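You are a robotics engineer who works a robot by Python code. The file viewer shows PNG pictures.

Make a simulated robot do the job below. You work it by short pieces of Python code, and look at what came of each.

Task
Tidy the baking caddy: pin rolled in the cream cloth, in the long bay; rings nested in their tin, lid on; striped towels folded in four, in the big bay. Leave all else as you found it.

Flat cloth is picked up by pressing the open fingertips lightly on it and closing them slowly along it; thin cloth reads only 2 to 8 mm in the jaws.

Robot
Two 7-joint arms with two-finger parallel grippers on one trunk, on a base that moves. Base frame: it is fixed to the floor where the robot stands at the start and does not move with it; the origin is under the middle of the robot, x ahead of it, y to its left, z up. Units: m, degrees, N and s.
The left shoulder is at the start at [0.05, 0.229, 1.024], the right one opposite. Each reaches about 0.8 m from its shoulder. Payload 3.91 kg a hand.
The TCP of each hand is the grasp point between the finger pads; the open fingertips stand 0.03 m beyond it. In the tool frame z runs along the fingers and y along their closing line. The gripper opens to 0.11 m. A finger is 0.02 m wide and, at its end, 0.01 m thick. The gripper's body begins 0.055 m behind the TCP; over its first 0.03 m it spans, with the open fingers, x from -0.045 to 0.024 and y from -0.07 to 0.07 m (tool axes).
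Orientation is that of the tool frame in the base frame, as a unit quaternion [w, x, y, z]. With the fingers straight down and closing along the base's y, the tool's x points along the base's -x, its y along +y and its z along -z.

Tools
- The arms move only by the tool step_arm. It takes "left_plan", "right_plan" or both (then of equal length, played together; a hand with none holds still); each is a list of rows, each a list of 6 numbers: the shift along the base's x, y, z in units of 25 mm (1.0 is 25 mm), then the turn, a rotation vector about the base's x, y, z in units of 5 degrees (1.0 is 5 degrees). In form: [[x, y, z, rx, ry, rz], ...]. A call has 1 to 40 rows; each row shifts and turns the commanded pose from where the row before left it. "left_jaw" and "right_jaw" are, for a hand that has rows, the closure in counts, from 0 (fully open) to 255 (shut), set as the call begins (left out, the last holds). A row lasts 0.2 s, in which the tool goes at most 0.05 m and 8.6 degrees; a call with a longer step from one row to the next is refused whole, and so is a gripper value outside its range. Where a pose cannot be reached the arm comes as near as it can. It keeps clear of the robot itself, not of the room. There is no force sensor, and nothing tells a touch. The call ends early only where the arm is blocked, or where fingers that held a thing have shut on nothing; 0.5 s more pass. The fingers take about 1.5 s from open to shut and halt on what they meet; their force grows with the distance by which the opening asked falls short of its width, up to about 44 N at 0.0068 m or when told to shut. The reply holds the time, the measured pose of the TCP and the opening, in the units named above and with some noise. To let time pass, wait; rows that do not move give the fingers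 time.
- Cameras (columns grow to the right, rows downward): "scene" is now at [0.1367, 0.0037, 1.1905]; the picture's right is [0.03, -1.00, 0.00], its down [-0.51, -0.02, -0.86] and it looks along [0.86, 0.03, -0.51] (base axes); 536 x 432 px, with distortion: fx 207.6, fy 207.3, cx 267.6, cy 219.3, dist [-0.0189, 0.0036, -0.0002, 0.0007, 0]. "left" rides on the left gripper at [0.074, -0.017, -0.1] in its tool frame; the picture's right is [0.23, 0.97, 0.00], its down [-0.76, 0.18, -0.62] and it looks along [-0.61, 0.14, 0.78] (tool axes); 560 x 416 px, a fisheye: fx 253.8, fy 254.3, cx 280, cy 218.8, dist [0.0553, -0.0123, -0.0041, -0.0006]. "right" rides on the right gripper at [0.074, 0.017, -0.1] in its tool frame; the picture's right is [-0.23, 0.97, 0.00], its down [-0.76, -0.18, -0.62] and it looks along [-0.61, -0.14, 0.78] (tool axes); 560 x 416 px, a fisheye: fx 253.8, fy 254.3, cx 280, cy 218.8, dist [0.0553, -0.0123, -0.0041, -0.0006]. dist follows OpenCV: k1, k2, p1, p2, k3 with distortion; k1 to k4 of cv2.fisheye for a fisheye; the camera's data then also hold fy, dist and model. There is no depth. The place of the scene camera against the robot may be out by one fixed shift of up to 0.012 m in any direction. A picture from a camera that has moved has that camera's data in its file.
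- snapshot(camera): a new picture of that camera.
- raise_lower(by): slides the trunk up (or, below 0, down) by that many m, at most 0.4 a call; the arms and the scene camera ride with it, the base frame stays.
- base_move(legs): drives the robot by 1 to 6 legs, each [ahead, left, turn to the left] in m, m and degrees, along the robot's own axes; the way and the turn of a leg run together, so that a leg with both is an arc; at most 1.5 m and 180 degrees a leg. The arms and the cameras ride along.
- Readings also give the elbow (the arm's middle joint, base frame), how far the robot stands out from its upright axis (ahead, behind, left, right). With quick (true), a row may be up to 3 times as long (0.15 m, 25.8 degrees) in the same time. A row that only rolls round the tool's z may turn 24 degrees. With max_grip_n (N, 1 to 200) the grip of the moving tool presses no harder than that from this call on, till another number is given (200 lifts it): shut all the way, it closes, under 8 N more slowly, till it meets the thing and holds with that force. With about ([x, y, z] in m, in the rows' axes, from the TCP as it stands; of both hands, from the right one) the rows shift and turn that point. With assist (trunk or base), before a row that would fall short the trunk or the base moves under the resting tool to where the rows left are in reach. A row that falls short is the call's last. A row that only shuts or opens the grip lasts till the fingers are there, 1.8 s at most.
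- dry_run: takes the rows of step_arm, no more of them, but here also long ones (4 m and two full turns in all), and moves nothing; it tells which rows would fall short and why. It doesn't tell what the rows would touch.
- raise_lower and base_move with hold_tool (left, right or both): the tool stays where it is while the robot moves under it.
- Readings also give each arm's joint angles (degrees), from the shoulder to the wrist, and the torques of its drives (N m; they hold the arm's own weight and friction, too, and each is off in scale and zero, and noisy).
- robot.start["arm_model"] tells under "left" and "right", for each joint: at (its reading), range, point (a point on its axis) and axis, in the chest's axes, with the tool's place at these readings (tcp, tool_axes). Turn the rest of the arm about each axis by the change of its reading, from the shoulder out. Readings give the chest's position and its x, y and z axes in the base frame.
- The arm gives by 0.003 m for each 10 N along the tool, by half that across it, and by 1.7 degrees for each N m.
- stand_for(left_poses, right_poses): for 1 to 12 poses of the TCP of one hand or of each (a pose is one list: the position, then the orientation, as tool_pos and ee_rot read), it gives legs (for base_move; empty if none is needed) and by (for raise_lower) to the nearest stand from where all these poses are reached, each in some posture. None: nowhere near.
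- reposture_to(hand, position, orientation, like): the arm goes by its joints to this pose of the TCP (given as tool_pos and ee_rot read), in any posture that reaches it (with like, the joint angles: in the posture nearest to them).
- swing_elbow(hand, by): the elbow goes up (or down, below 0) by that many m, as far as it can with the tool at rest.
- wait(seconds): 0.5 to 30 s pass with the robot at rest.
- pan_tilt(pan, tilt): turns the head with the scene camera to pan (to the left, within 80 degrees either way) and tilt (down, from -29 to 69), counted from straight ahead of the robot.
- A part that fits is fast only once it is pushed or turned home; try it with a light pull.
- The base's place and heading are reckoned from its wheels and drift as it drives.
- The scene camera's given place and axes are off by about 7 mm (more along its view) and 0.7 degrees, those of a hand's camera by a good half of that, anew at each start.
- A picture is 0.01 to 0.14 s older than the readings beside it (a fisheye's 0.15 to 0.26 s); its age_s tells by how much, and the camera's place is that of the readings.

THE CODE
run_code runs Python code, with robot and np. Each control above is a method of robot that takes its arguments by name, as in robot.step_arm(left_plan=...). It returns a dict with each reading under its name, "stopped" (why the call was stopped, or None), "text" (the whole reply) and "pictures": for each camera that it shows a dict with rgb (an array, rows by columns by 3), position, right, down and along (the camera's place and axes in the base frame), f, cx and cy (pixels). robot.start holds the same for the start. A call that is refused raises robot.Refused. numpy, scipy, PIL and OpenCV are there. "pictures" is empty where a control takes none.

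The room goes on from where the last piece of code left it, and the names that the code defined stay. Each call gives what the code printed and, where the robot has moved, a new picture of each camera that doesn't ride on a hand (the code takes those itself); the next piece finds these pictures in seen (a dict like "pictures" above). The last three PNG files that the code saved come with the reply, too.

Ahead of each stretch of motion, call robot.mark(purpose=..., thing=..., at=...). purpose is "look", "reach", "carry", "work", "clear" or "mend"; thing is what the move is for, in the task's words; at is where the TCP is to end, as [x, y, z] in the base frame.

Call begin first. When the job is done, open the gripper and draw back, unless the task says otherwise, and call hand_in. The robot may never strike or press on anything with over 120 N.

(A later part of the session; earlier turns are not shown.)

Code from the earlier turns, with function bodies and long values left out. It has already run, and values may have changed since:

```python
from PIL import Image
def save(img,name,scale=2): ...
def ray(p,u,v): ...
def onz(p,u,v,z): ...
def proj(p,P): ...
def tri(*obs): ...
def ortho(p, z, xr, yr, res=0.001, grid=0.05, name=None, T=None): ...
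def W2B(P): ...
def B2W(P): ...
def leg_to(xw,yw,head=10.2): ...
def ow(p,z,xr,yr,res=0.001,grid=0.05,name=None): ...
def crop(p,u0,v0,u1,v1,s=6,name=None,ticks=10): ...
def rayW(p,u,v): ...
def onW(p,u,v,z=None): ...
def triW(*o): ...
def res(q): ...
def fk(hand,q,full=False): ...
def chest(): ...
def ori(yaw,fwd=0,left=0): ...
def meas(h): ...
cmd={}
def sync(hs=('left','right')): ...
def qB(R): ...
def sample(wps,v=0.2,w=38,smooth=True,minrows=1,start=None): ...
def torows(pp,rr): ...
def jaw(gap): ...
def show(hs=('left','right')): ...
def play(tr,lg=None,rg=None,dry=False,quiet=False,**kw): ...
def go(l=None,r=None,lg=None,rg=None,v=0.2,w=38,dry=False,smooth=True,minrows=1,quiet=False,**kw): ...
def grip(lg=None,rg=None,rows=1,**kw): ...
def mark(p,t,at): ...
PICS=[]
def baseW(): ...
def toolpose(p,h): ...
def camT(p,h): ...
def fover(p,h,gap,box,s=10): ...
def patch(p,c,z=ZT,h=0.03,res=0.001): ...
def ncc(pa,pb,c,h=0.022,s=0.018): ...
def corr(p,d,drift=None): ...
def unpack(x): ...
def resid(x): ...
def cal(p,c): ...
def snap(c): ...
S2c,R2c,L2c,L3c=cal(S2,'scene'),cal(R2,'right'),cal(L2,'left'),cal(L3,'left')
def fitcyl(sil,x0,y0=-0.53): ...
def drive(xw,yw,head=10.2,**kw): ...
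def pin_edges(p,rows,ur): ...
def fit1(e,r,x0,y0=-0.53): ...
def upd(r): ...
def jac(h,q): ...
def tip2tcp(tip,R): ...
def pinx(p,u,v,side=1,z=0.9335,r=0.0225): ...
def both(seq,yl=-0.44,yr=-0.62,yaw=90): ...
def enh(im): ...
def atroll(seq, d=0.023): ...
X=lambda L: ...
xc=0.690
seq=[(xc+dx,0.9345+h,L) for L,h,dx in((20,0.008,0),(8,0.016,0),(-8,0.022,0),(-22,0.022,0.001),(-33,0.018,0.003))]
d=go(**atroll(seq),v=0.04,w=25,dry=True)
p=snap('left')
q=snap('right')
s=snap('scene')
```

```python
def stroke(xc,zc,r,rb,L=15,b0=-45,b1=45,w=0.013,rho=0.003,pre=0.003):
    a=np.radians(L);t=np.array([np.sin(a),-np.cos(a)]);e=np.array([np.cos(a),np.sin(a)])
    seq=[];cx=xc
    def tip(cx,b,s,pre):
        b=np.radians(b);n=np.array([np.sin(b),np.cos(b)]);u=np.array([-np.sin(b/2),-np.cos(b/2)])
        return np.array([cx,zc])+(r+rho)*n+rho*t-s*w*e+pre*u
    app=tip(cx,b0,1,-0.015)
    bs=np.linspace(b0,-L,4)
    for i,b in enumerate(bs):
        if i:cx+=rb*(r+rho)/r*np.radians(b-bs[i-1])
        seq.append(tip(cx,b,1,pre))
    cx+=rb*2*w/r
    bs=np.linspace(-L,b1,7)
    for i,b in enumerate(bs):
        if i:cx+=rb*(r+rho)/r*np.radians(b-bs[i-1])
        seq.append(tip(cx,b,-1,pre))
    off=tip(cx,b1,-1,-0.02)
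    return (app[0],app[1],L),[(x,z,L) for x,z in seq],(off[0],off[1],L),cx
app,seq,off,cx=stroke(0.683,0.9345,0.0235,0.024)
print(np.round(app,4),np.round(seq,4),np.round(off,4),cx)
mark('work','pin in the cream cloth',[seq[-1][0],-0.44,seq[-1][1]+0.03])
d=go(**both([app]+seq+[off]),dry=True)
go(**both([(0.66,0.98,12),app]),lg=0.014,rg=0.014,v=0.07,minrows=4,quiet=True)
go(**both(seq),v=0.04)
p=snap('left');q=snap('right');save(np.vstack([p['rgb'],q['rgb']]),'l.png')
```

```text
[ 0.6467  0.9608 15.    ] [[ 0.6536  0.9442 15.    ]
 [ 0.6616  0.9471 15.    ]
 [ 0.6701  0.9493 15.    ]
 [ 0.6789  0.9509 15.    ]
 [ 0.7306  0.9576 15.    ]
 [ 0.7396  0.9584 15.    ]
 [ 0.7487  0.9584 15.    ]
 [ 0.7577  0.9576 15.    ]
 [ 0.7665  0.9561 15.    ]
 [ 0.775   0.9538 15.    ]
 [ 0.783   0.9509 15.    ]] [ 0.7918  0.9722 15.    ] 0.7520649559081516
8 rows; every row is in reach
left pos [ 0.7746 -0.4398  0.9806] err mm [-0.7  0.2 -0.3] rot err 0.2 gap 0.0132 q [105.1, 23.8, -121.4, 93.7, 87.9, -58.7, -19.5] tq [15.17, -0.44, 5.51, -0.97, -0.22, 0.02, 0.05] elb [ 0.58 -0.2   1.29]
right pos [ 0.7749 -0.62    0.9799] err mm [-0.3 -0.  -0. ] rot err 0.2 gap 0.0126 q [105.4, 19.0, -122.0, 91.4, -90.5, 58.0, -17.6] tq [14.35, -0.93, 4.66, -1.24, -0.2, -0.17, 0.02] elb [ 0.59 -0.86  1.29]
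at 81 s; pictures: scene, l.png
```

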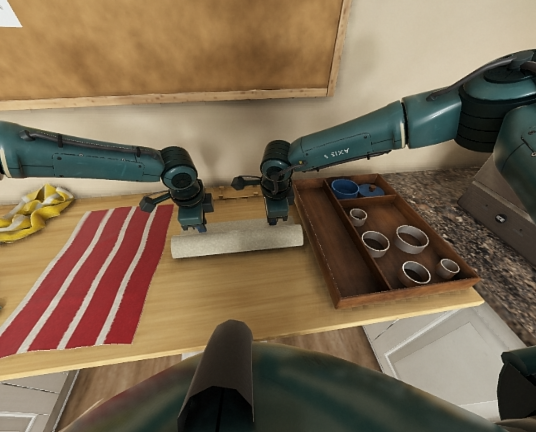

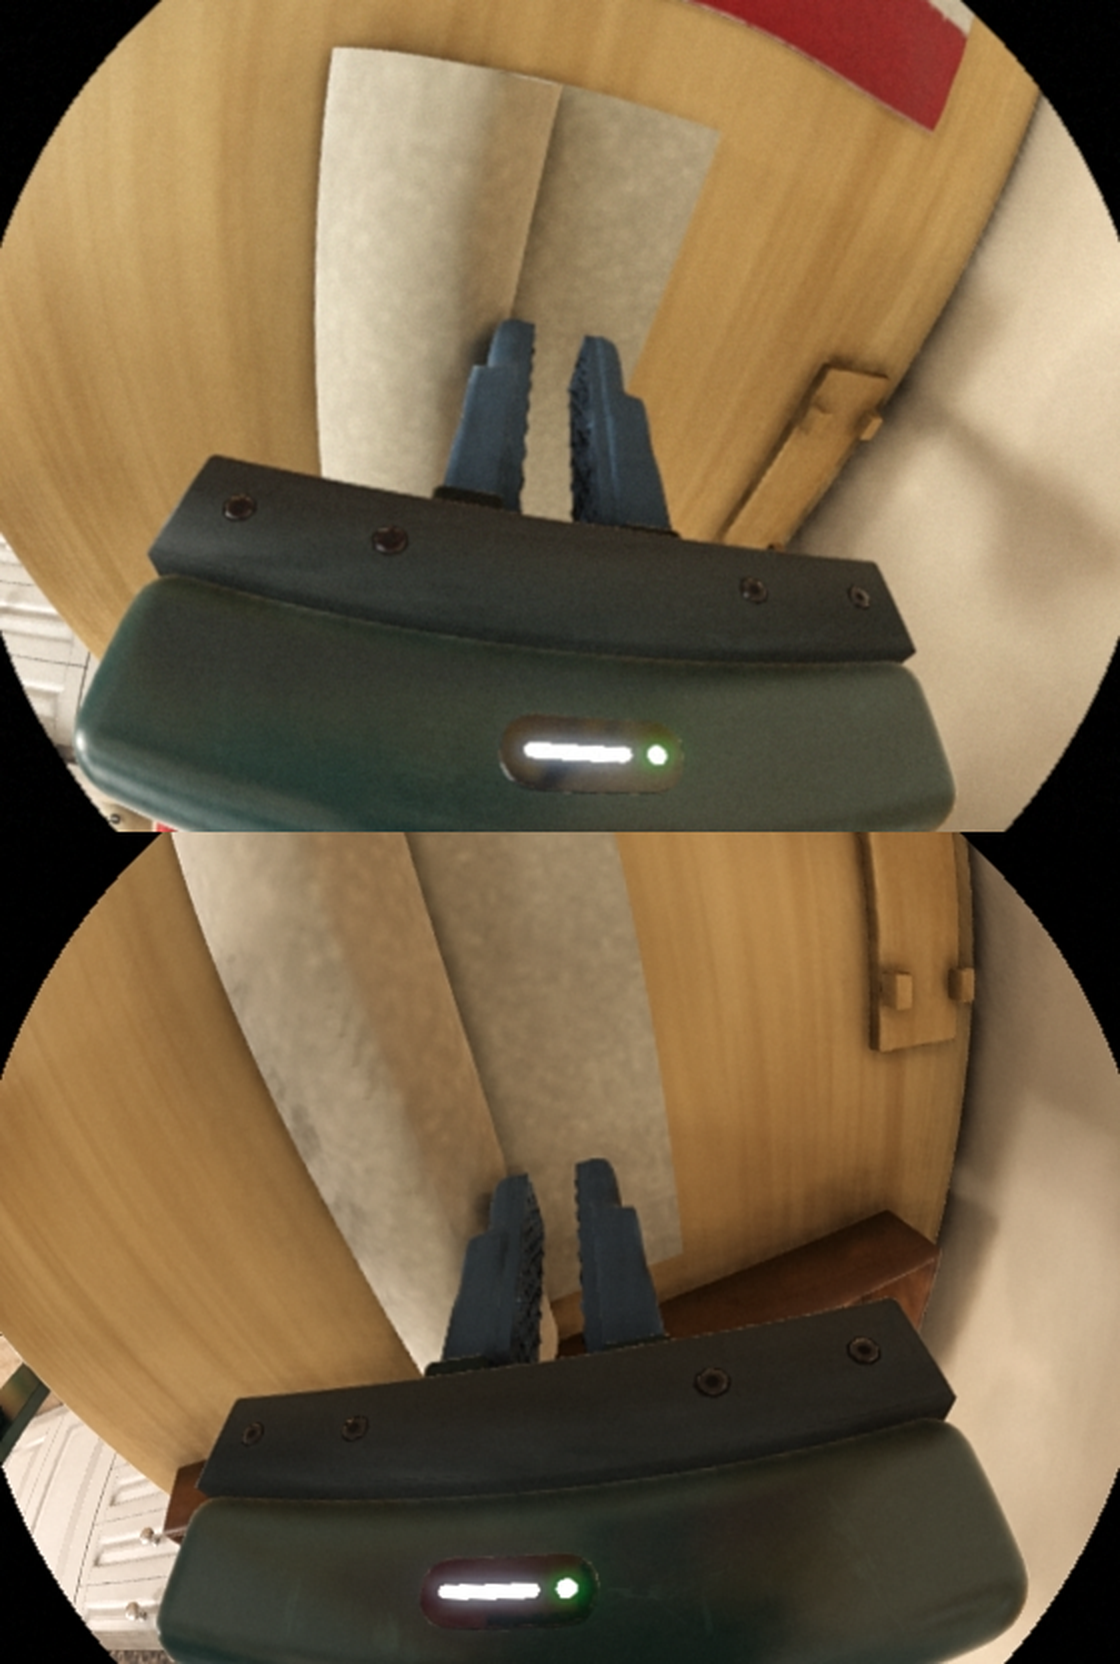

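```python
s=snap('scene')
print('rear',[pinx(p,u/2,v/2,-1,0.9345,0.024) for u,v in((330,55),(316,250),(320,470))],[pinx(q,u/2,(v-832)/2,-1,0.9345,0.024) for u,v in((172,836),(280,1110),(420,1365))])
print('front',[pinx(p,u/2,v/2,1,0.9345,0.024) for u,v in((562,90),(535,200),(513,310))],[pinx(q,u/2,(v-832)/2,1,0.9345,0.024) for u,v in((406,836),(460,1010),(502,1160))])
print('far',onW(q,682/2,(1255-832)/2,0.911),onW(p,720/2,131/2,0.911))
Image.fromarray(enh(np.vstack([ow(x,0.912,(0.63,0.88),(-0.75,-0.3),0.0005,0.05) for x in(p,q,s)]))).save('o.png')
```

```text
rear [(np.float64(0.7368), np.float64(-0.367)), (np.float64(0.737), np.float64(-0.419)), (np.float64(0.7354), np.float64(-0.503))] [(np.float64(0.7394), np.float64(-0.484)), (np.float64(0.7397), np.float64(-0.57)), (np.float64(0.7397), np.float64(-0.68))]
front [(np.float64(0.7468), np.float64(-0.367)), (np.float64(0.7468), np.float64(-0.398)), (np.float64(0.7477), np.float64(-0.434))] [(np.float64(0.7481), np.float64(-0.512)), (np.float64(0.7483), np.float64(-0.562)), (np.float64(0.7467), np.float64(-0.61))]
far [ 0.83630278 -0.69197349  0.911     ] [ 0.83618452 -0.36524796  0.911     ]
at 81 s; pictures: o.png
```

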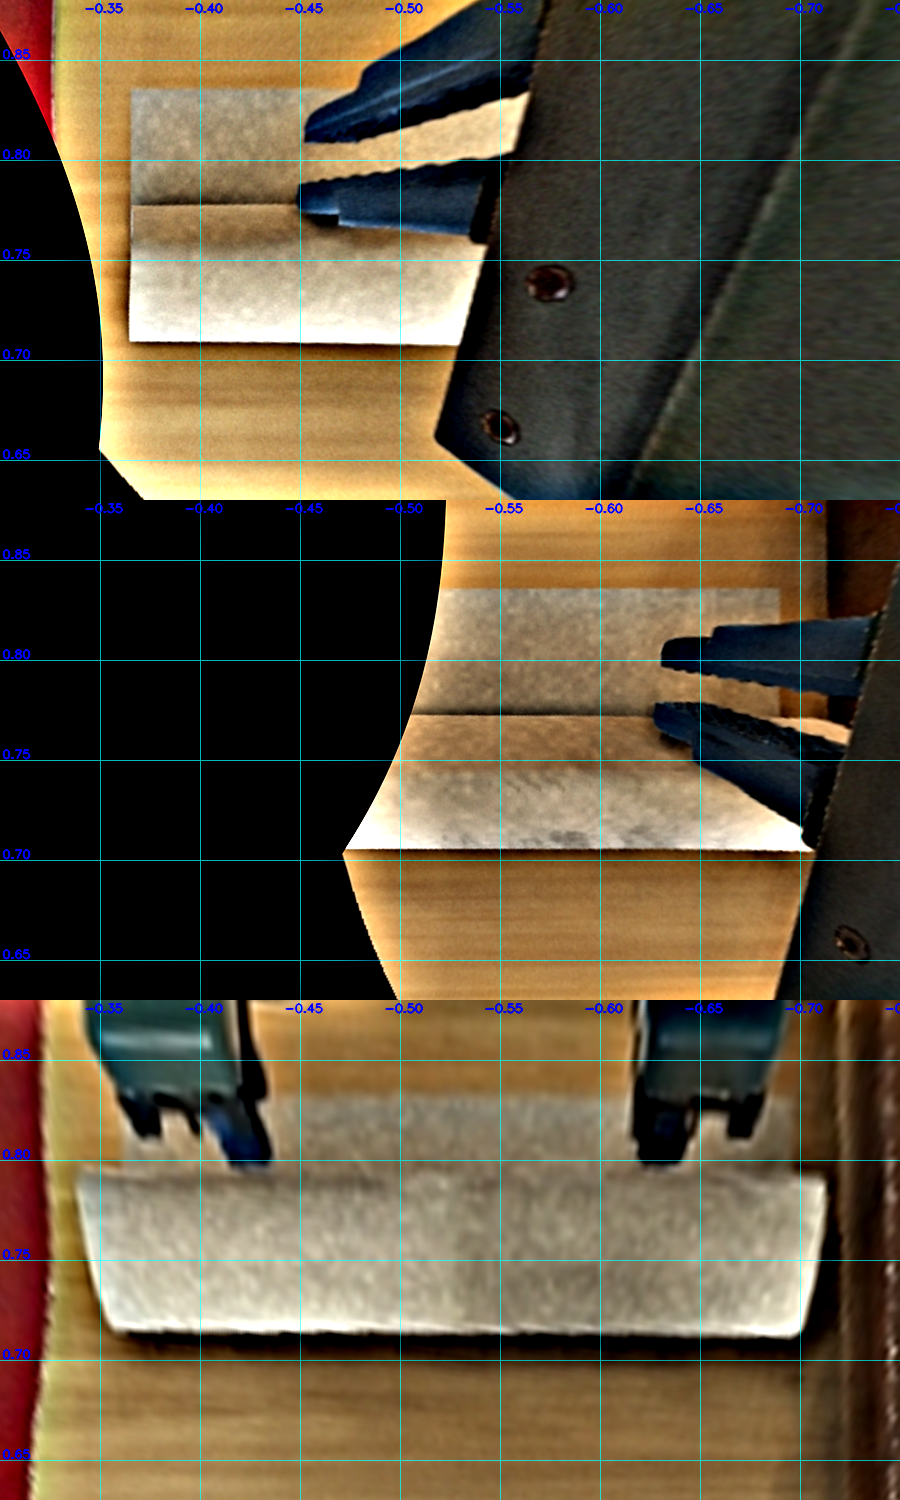

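```python
app,seq,off2,cx=stroke(0.742,0.9365,0.025,0.026,L=15,b0=-50,b1=40,w=0.016,pre=0.004)
print(np.round(app,4),np.round(seq,4),cx)
mark('work','pin in the cream cloth',[seq[-1][0],-0.44,seq[-1][1]+0.03])
d=go(**both([app]+seq+[off2]),dry=True)
if 'every row' in d['text']:
    go(**both([(0.79,0.972,15),(0.775,0.99,15),(0.715,0.99,15),app]),lg=0.02,rg=0.02,v=0.12,quiet=True)
    go(**both(seq),v=0.045)
    p=snap('left');q=snap('right');save(np.vstack([p['rgb'],q['rgb']]),'l.png')
```

```text
[ 0.6995  0.9611 15.    ] [[ 0.7076  0.9438 15.    ]
 [ 0.7172  0.9476 15.    ]
 [ 0.7275  0.9506 15.    ]
 [ 0.7384  0.9525 15.    ]
 [ 0.8026  0.9608 15.    ]
 [ 0.8113  0.9616 15.    ]
 [ 0.8201  0.9617 15.    ]
 [ 0.8289  0.9611 15.    ]
 [ 0.8375  0.9598 15.    ]
 [ 0.8459  0.9579 15.    ]
 [ 0.8539  0.9554 15.    ]] 0.8210215890362671
9 rows; every row is in reach
left pos [ 0.8459 -0.4402  0.9855] err mm [-0.2 -0.2  0.1] rot err 0.2 gap 0.0204 q [100.7, 17.7, -118.6, 73.0, 95.2, -60.1, -34.9] tq [17.3, 0.36, 4.47, -1.22, -0.19, 0.1, 0.06] elb [ 0.6  -0.24  1.27]
right pos [ 0.846  -0.6201  0.9841] err mm [-0.2 -0.1 -0.3] rot err 0.2 gap 0.0196 q [100.1, 13.7, -118.3, 70.6, -84.4, 60.5, -33.4] tq [16.36, 0.24, 4.71, -1.67, -0.2, -0.31, 0.04] elb [ 0.6  -0.83  1.27]
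at 88 s; pictures: scene, l.png
```

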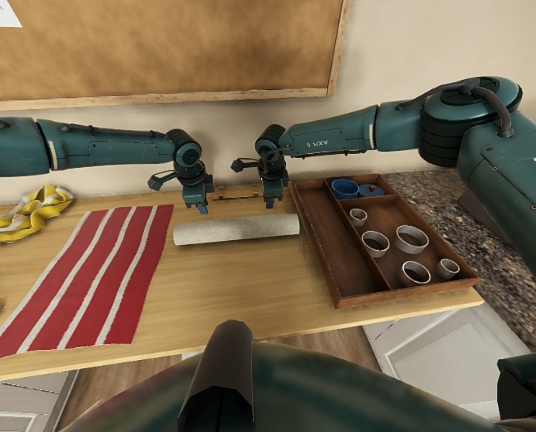

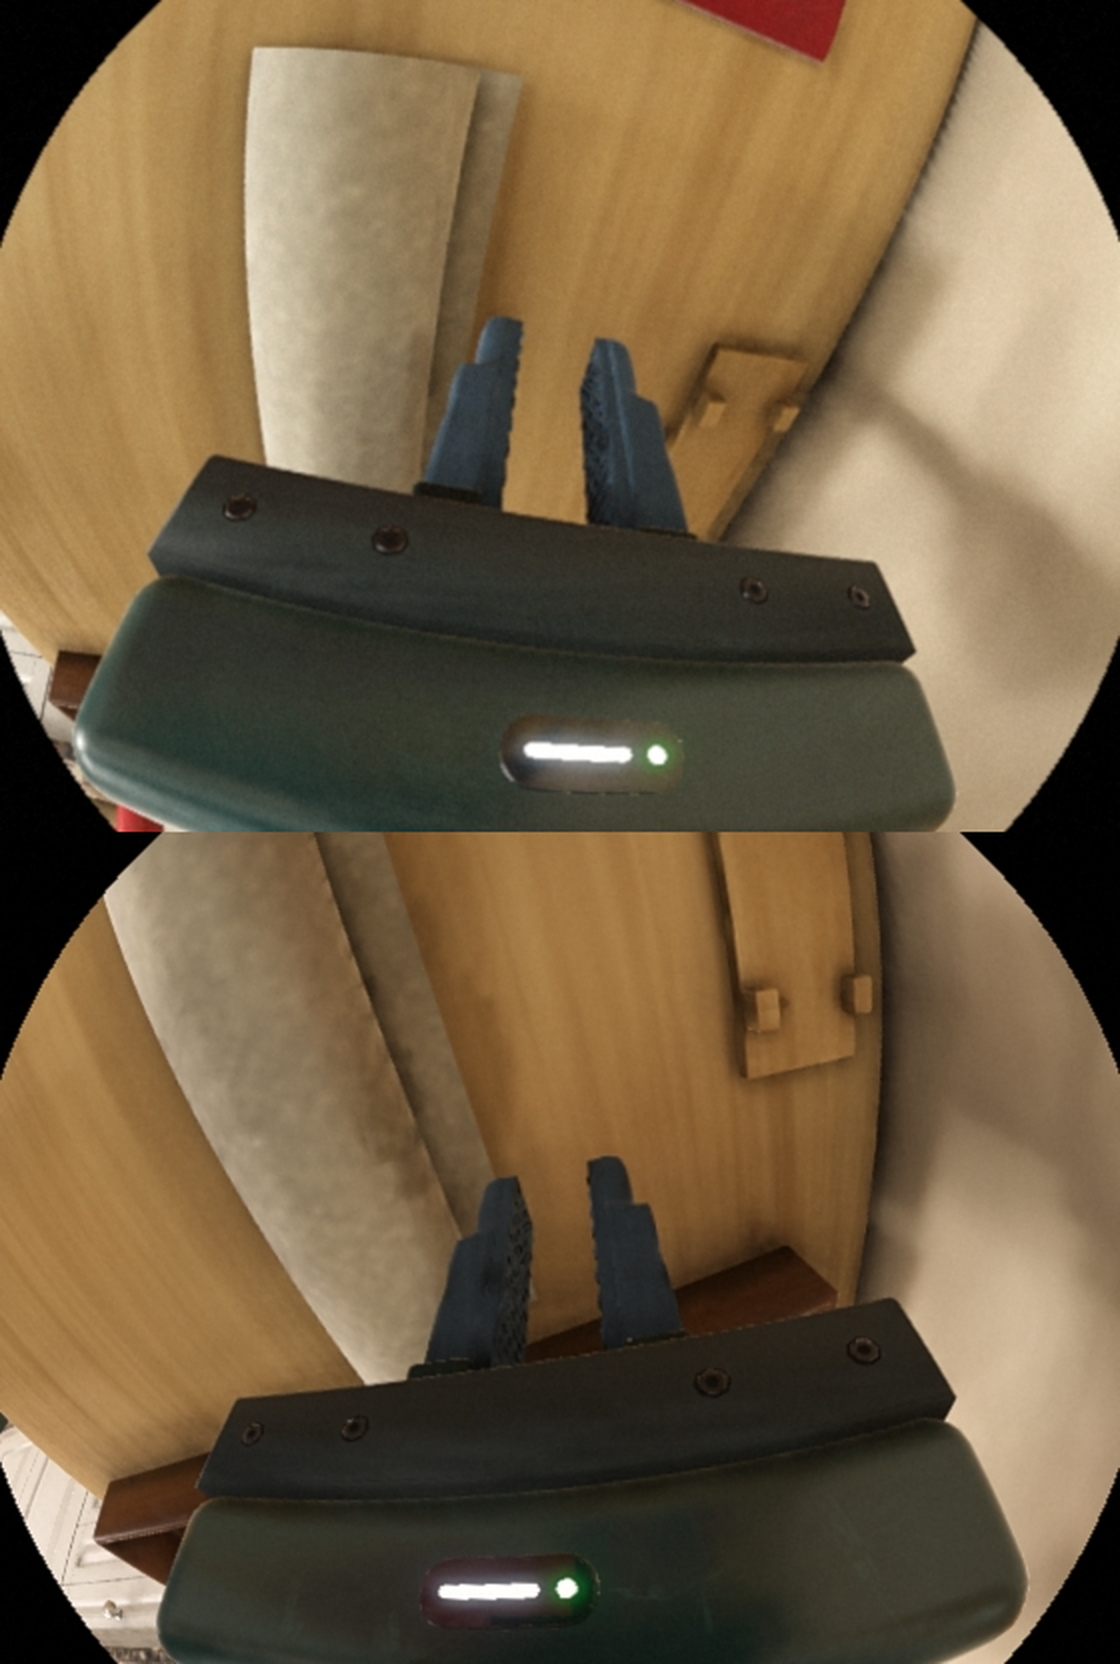

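```python
s=snap('scene')
print('rear',[pinx(p,u/2,v/2,-1,0.9365,0.028) for u,v in((253,55),(246,250),(264,455))],[pinx(q,u/2,(v-832)/2,-1,0.9365,0.028) for u,v in((108,905),(210,1140),(360,1375))])
print('front',[pinx(p,u/2,v/2,1,0.9365,0.028) for u,v in((480,75),(448,240),(423,450))],[pinx(q,u/2,(v-832)/2,1,0.9365,0.028) for u,v in((316,836),(390,1040),(455,1225))])
print('far',onW(q,386/2,(836-832)/2,0.911),onW(q,495/2,(1170-832)/2,0.911),onW(p,521/2,77/2,0.911))
Image.fromarray(enh(np.vstack([ow(x,0.912,(0.68,0.88),(-0.75,-0.3),0.0005,0.05) for x in(p,q,s)]))).save('o.png')
crop(s,280,165,500,320,6,'b.png');
```

```text
rear [(np.float64(0.7927), np.float64(-0.368)), (np.float64(0.7921), np.float64(-0.422)), (np.float64(0.7904), np.float64(-0.5))] [(np.float64(0.7908), np.float64(-0.491)), (np.float64(0.7909), np.float64(-0.57)), (np.float64(0.7913), np.float64(-0.677))]
front [(np.float64(0.7935), np.float64(-0.368)), (np.float64(0.7929), np.float64(-0.415)), (np.float64(0.793), np.float64(-0.496))] [(np.float64(0.7929), np.float64(-0.503)), (np.float64(0.7939), np.float64(-0.564)), (np.float64(0.7917), np.float64(-0.628))]
far [ 0.83860243 -0.50368079  0.911     ] [ 0.83894    -0.62550284  0.911     ] [ 0.83726283 -0.36683879  0.911     ]
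at 88 s; pictures: o.png, b.png
```

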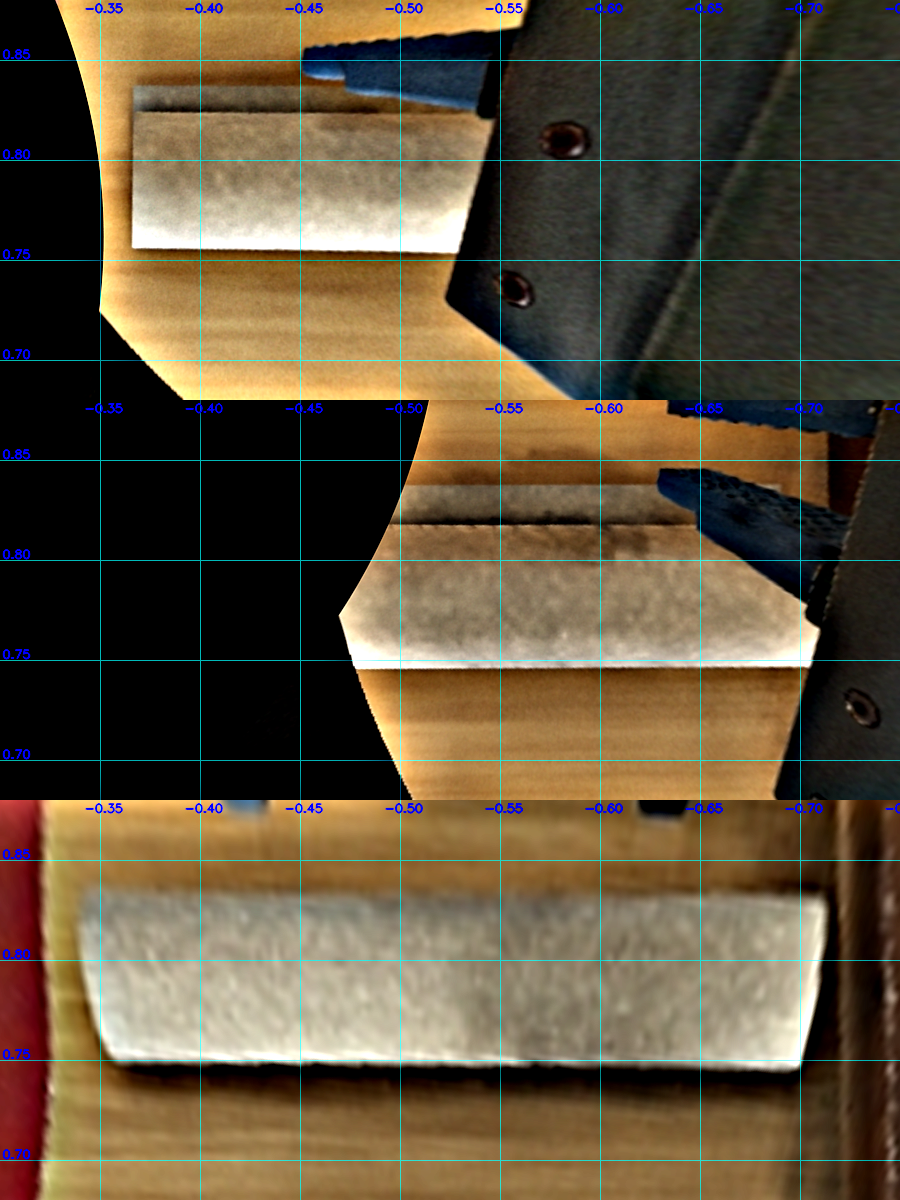

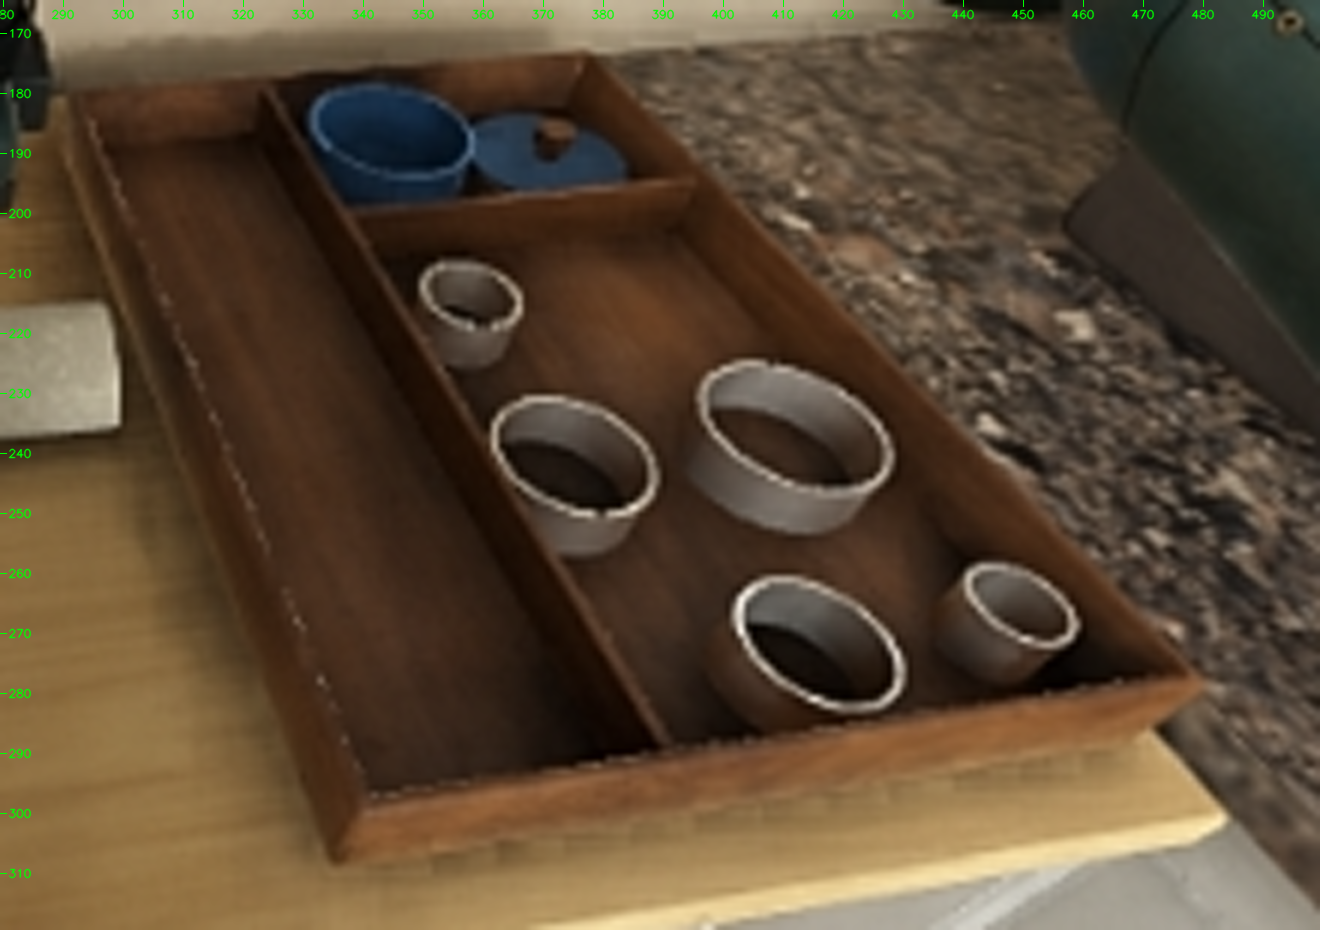

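```python
app,seq,off2,cx=stroke(0.792,0.9365,0.026,0.026,L=15,b0=-42,b1=-5,w=0.016,pre=0.0035)
print(np.round(app,4),np.round(seq,4),cx)
mark('work','pin in the cream cloth',[seq[-1][0],-0.44,seq[-1][1]+0.03])
d=go(**both([app]+seq+[off2]),dry=True)
if 'every row' in d['text']:
    go(**both([(0.845,0.992,15),(0.765,0.992,15),app]),v=0.13,quiet=True)
    go(**both(seq),v=0.045)
    p=snap('left');q=snap('right');save(np.vstack([p['rgb'],q['rgb']]),'l.png')
    s=snap('scene')
    Image.fromarray(enh(np.vstack([ow(x,0.912,(0.72,0.92),(-0.75,-0.3),0.0005,0.05) for x in(p,q,s)]))).save('o.png')
```

```text
[ 0.7525  0.965  15.    ] [[ 0.7592  0.9477 15.    ]
 [ 0.7671  0.9504 15.    ]
 [ 0.7754  0.9525 15.    ]
 [ 0.7839  0.954  15.    ]
 [ 0.8468  0.9623 15.    ]
 [ 0.8485  0.9625 15.    ]
 [ 0.8501  0.9627 15.    ]
 [ 0.8517  0.9628 15.    ]
 [ 0.8533  0.9629 15.    ]
 [ 0.855   0.9631 15.    ]
 [ 0.8566  0.9631 15.    ]] 0.8427273828738994
9 rows; every row is in reach
left pos [ 0.8485 -0.4394  0.9932] err mm [-0.3  0.6  0.1] rot err 0.2 gap 0.0192 q [100.8, 17.8, -117.6, 72.4, 95.2, -61.2, -35.6] tq [17.45, 0.04, 4.81, -1.25, -0.2, 0.13, 0.09] elb [ 0.6  -0.24  1.27]
right pos [ 0.8487 -0.62    0.992 ] err mm [-0.1  0.  -0.1] rot err 0.3 gap 0.0196 q [100.3, 13.6, -117.6, 69.8, -84.0, 61.4, -34.2] tq [15.84, -0.73, 4.41, -2.29, -0.2, -0.2, -0.06] elb [ 0.6  -0.83  1.27]
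at 94 s; pictures: scene, l.png, o.png
```

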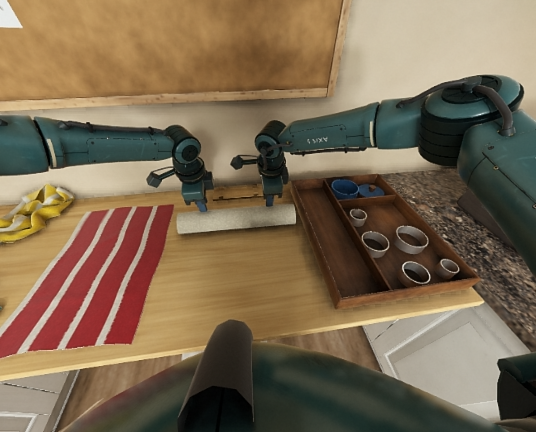

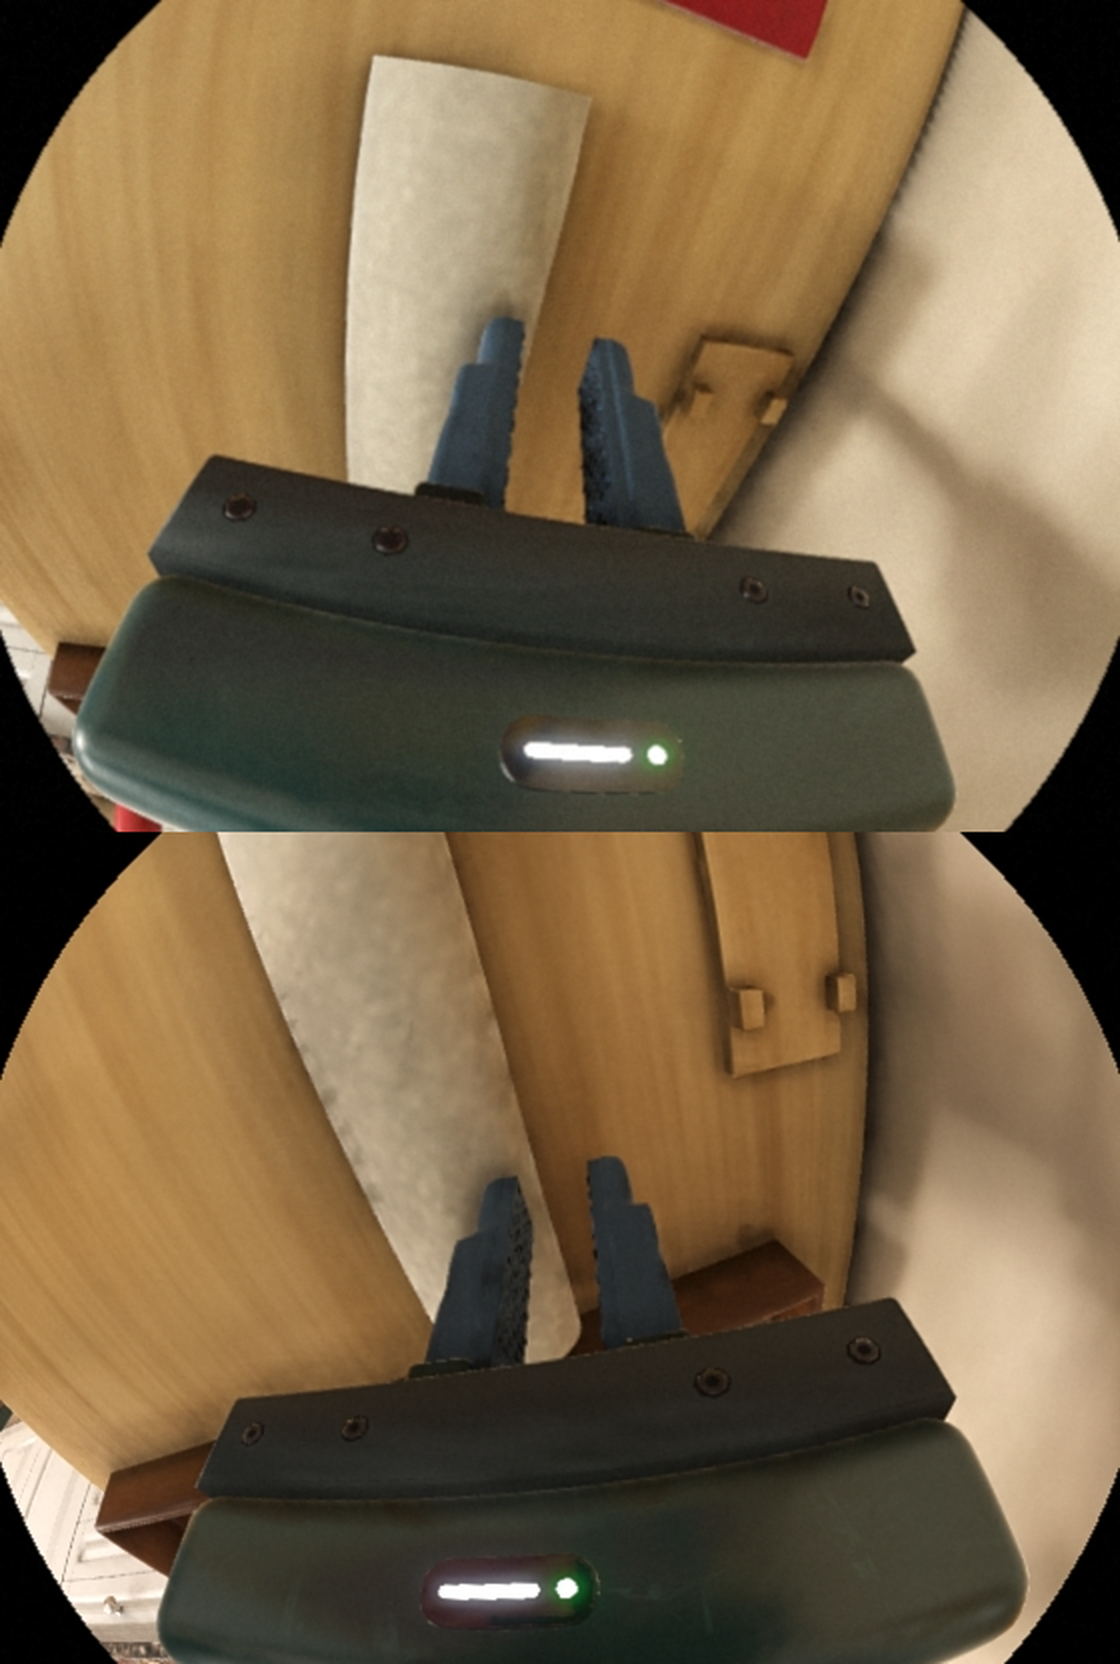

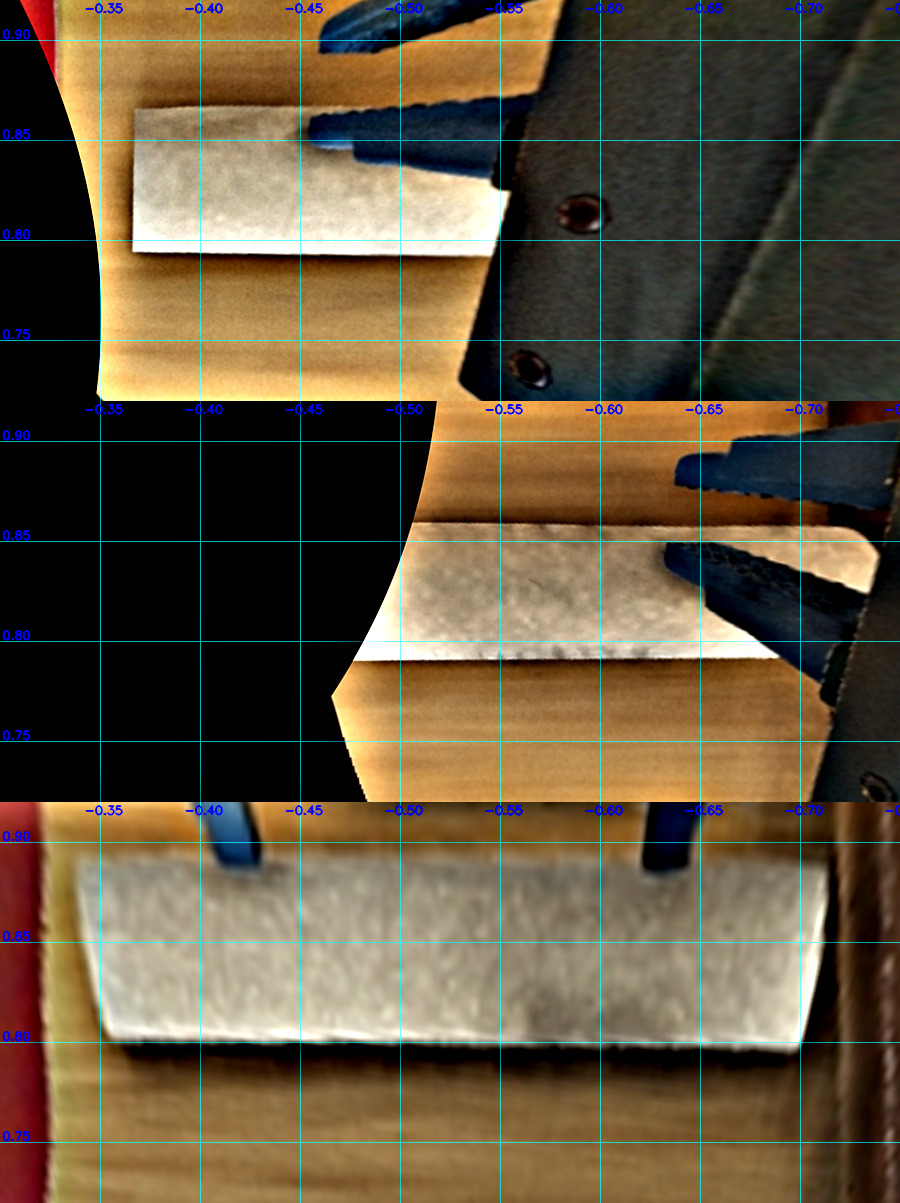

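```python
xc=0.828
Rg=ori(90,30);zt=Rg.apply([0,0,1]);cc=np.array([xc,-0.529,0.9365])
mark('reach','pin in the cream cloth',cc-0.021*zt)
lp=cmd['left'][0];rp=cmd['right'][0]
go(l=[(lp+[0,0,0.025],None),([0.80,-0.36,1.05],ori(95,10)),([0.72,-0.27,1.10],ori(100,5))],r=[(rp+[0,0,0.022],None),([0.82,-0.60,1.02],ori(90,22)),(cc-0.08*zt,Rg)],rg=0.02,v=[0.08,0.2,0.2])
q=snap('right');s=snap('scene');save(q['rgb'],'l.png')
Rb=[x for x in PICS if x['cam']=='right'][0]
ims=[]
for z in(0.945,0.955):
    ims.append(np.hstack([ow(x,z,(0.5,1.02),(-1.1,-0.68),0.001,0.05) for x in(R2c,Rb,s)]))
Image.fromarray(np.vstack(ims)).save('o.png')
```

```text
left pos [ 0.7198 -0.2695  1.1004] err mm [-0.2  0.5  0.4] rot err 0.3 gap 0.0194 q [121.5, 53.5, -119.0, 103.2, 103.7, -79.7, -35.8] tq [12.24, -3.89, 5.94, -1.49, 0.02, -0.07, 0.04] elb [ 0.47 -0.08  1.32]
right pos [ 0.7879 -0.5287  1.0055] err mm [-0.1  0.3 -0.3] rot err 0.2 gap 0.0196 q [107.7, 4.4, -122.1, 88.5, -103.5, 57.5, 1.4] tq [15.22, 1.27, 4.34, -2.11, -0.32, -0.17, 0.0] elb [ 0.6  -0.78  1.31]
at 96 s; pictures: scene, l.png, o.png
```

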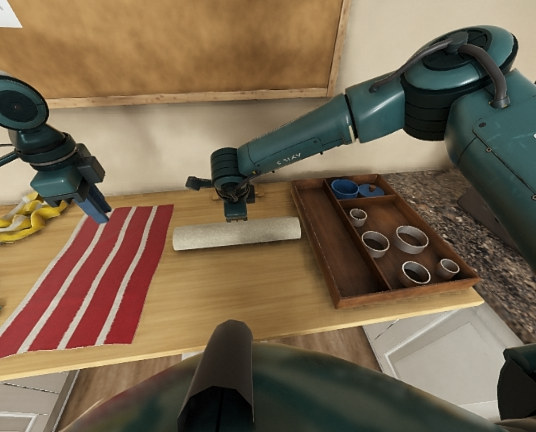

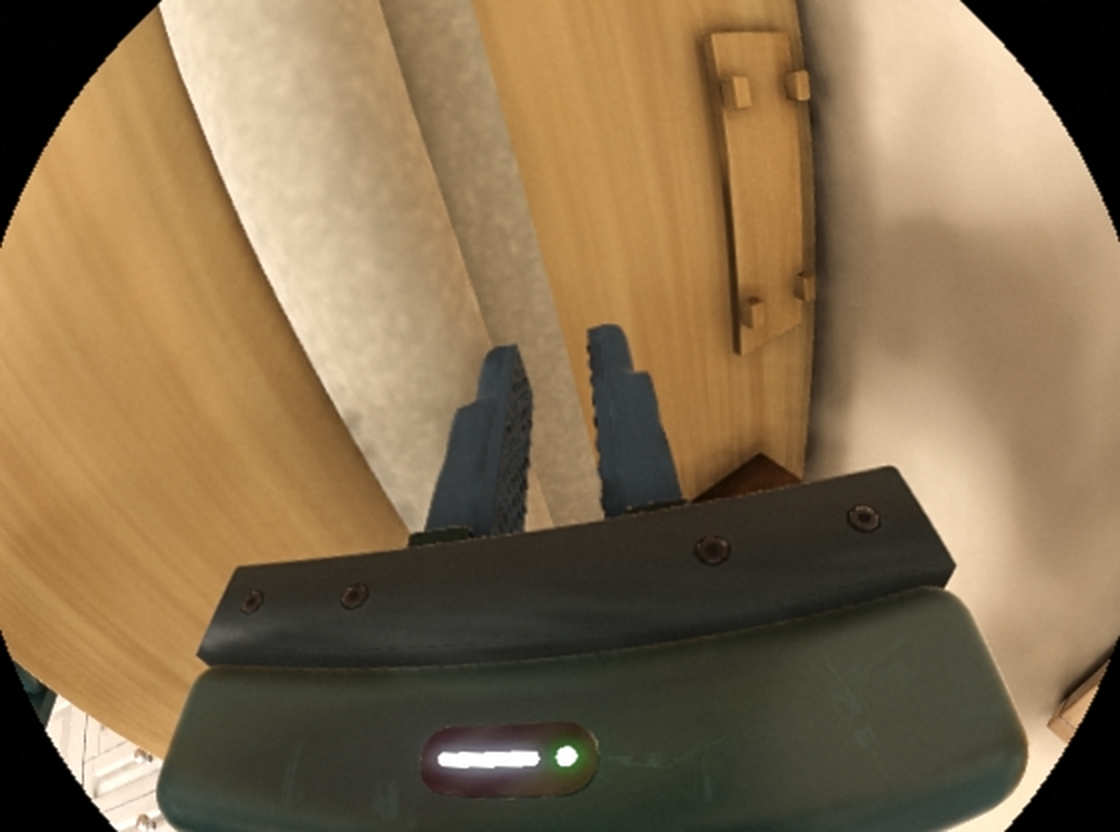

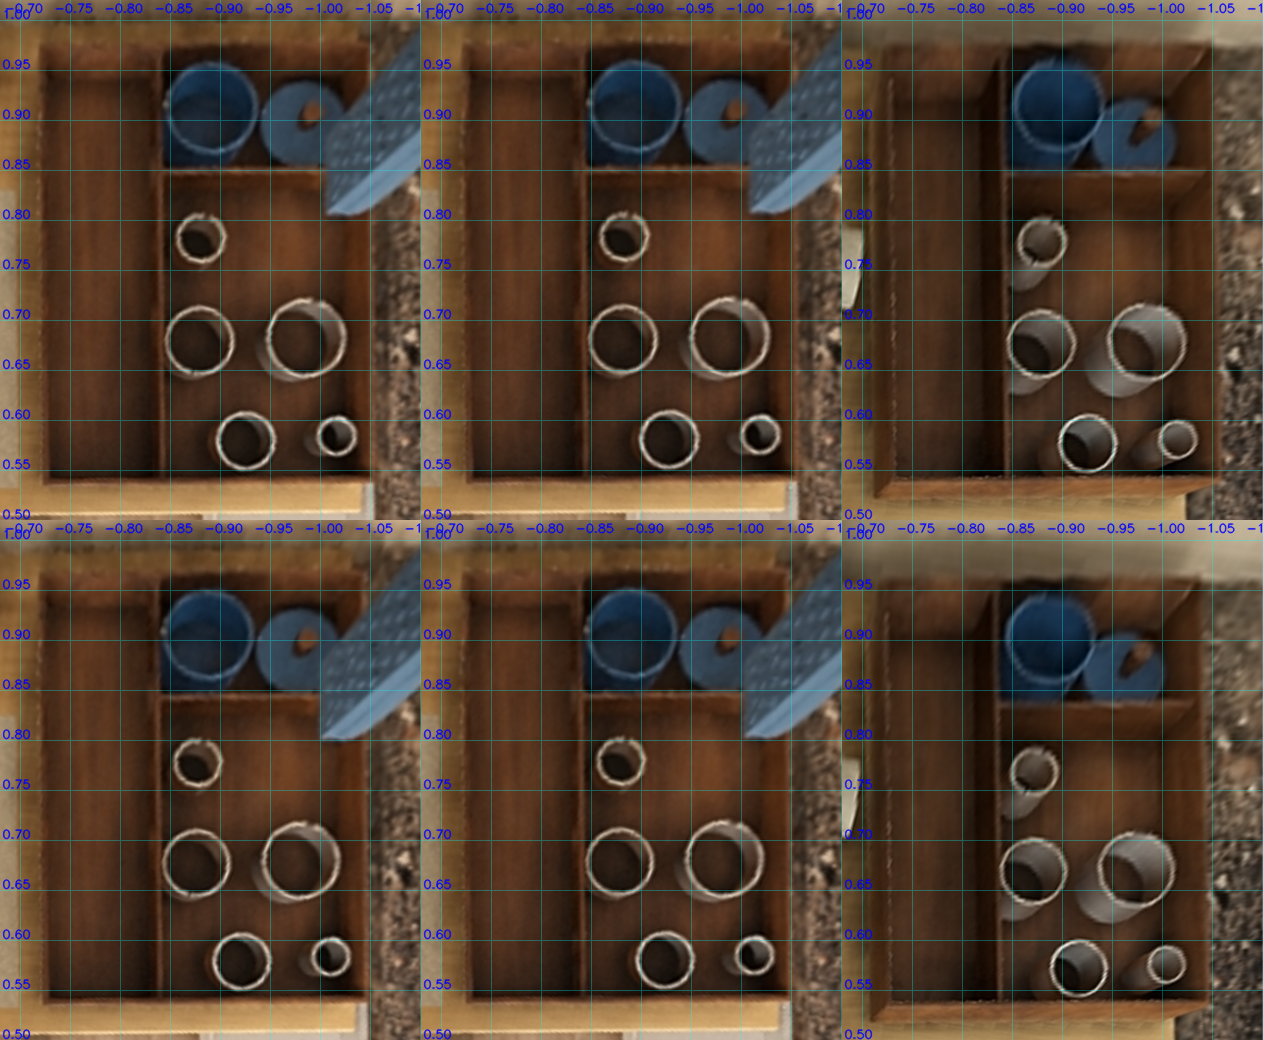

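```python
q=snap('right');p=snap('left');s=snap('scene')
print('rear',[pinx(q,u/2,v/2,-1,0.9365,0.028) for u,v in((160,10),(260,270),(405,525))])
print('front',[pinx(q,u/2,v/2,1,0.9365,0.028) for u,v in((380,4),(440,190),(490,340))])
print('far',onW(q,474/2,2,0.911),onW(q,560/2,340/2,0.911))
save(np.vstack([q['rgb'],p['rgb']]),'l.png')
Image.fromarray(enh(np.vstack([ow(x,0.912,(0.68,0.88),(-0.75,-0.3),0.0005,0.05) for x in(q,s)]))).save('o.png')
```

```text
rear [(np.float64(0.7648), np.float64(-0.39)), (np.float64(0.7643), np.float64(-0.477)), (np.float64(0.7652), np.float64(-0.59))]
front [(np.float64(0.7683), np.float64(-0.414)), (np.float64(0.7686), np.float64(-0.476)), (np.float64(0.7685), np.float64(-0.533))]
far [ 0.83742586 -0.41529694  0.911     ] [ 0.83539007 -0.55993855  0.911     ]
at 96 s; pictures: l.png, o.png
```

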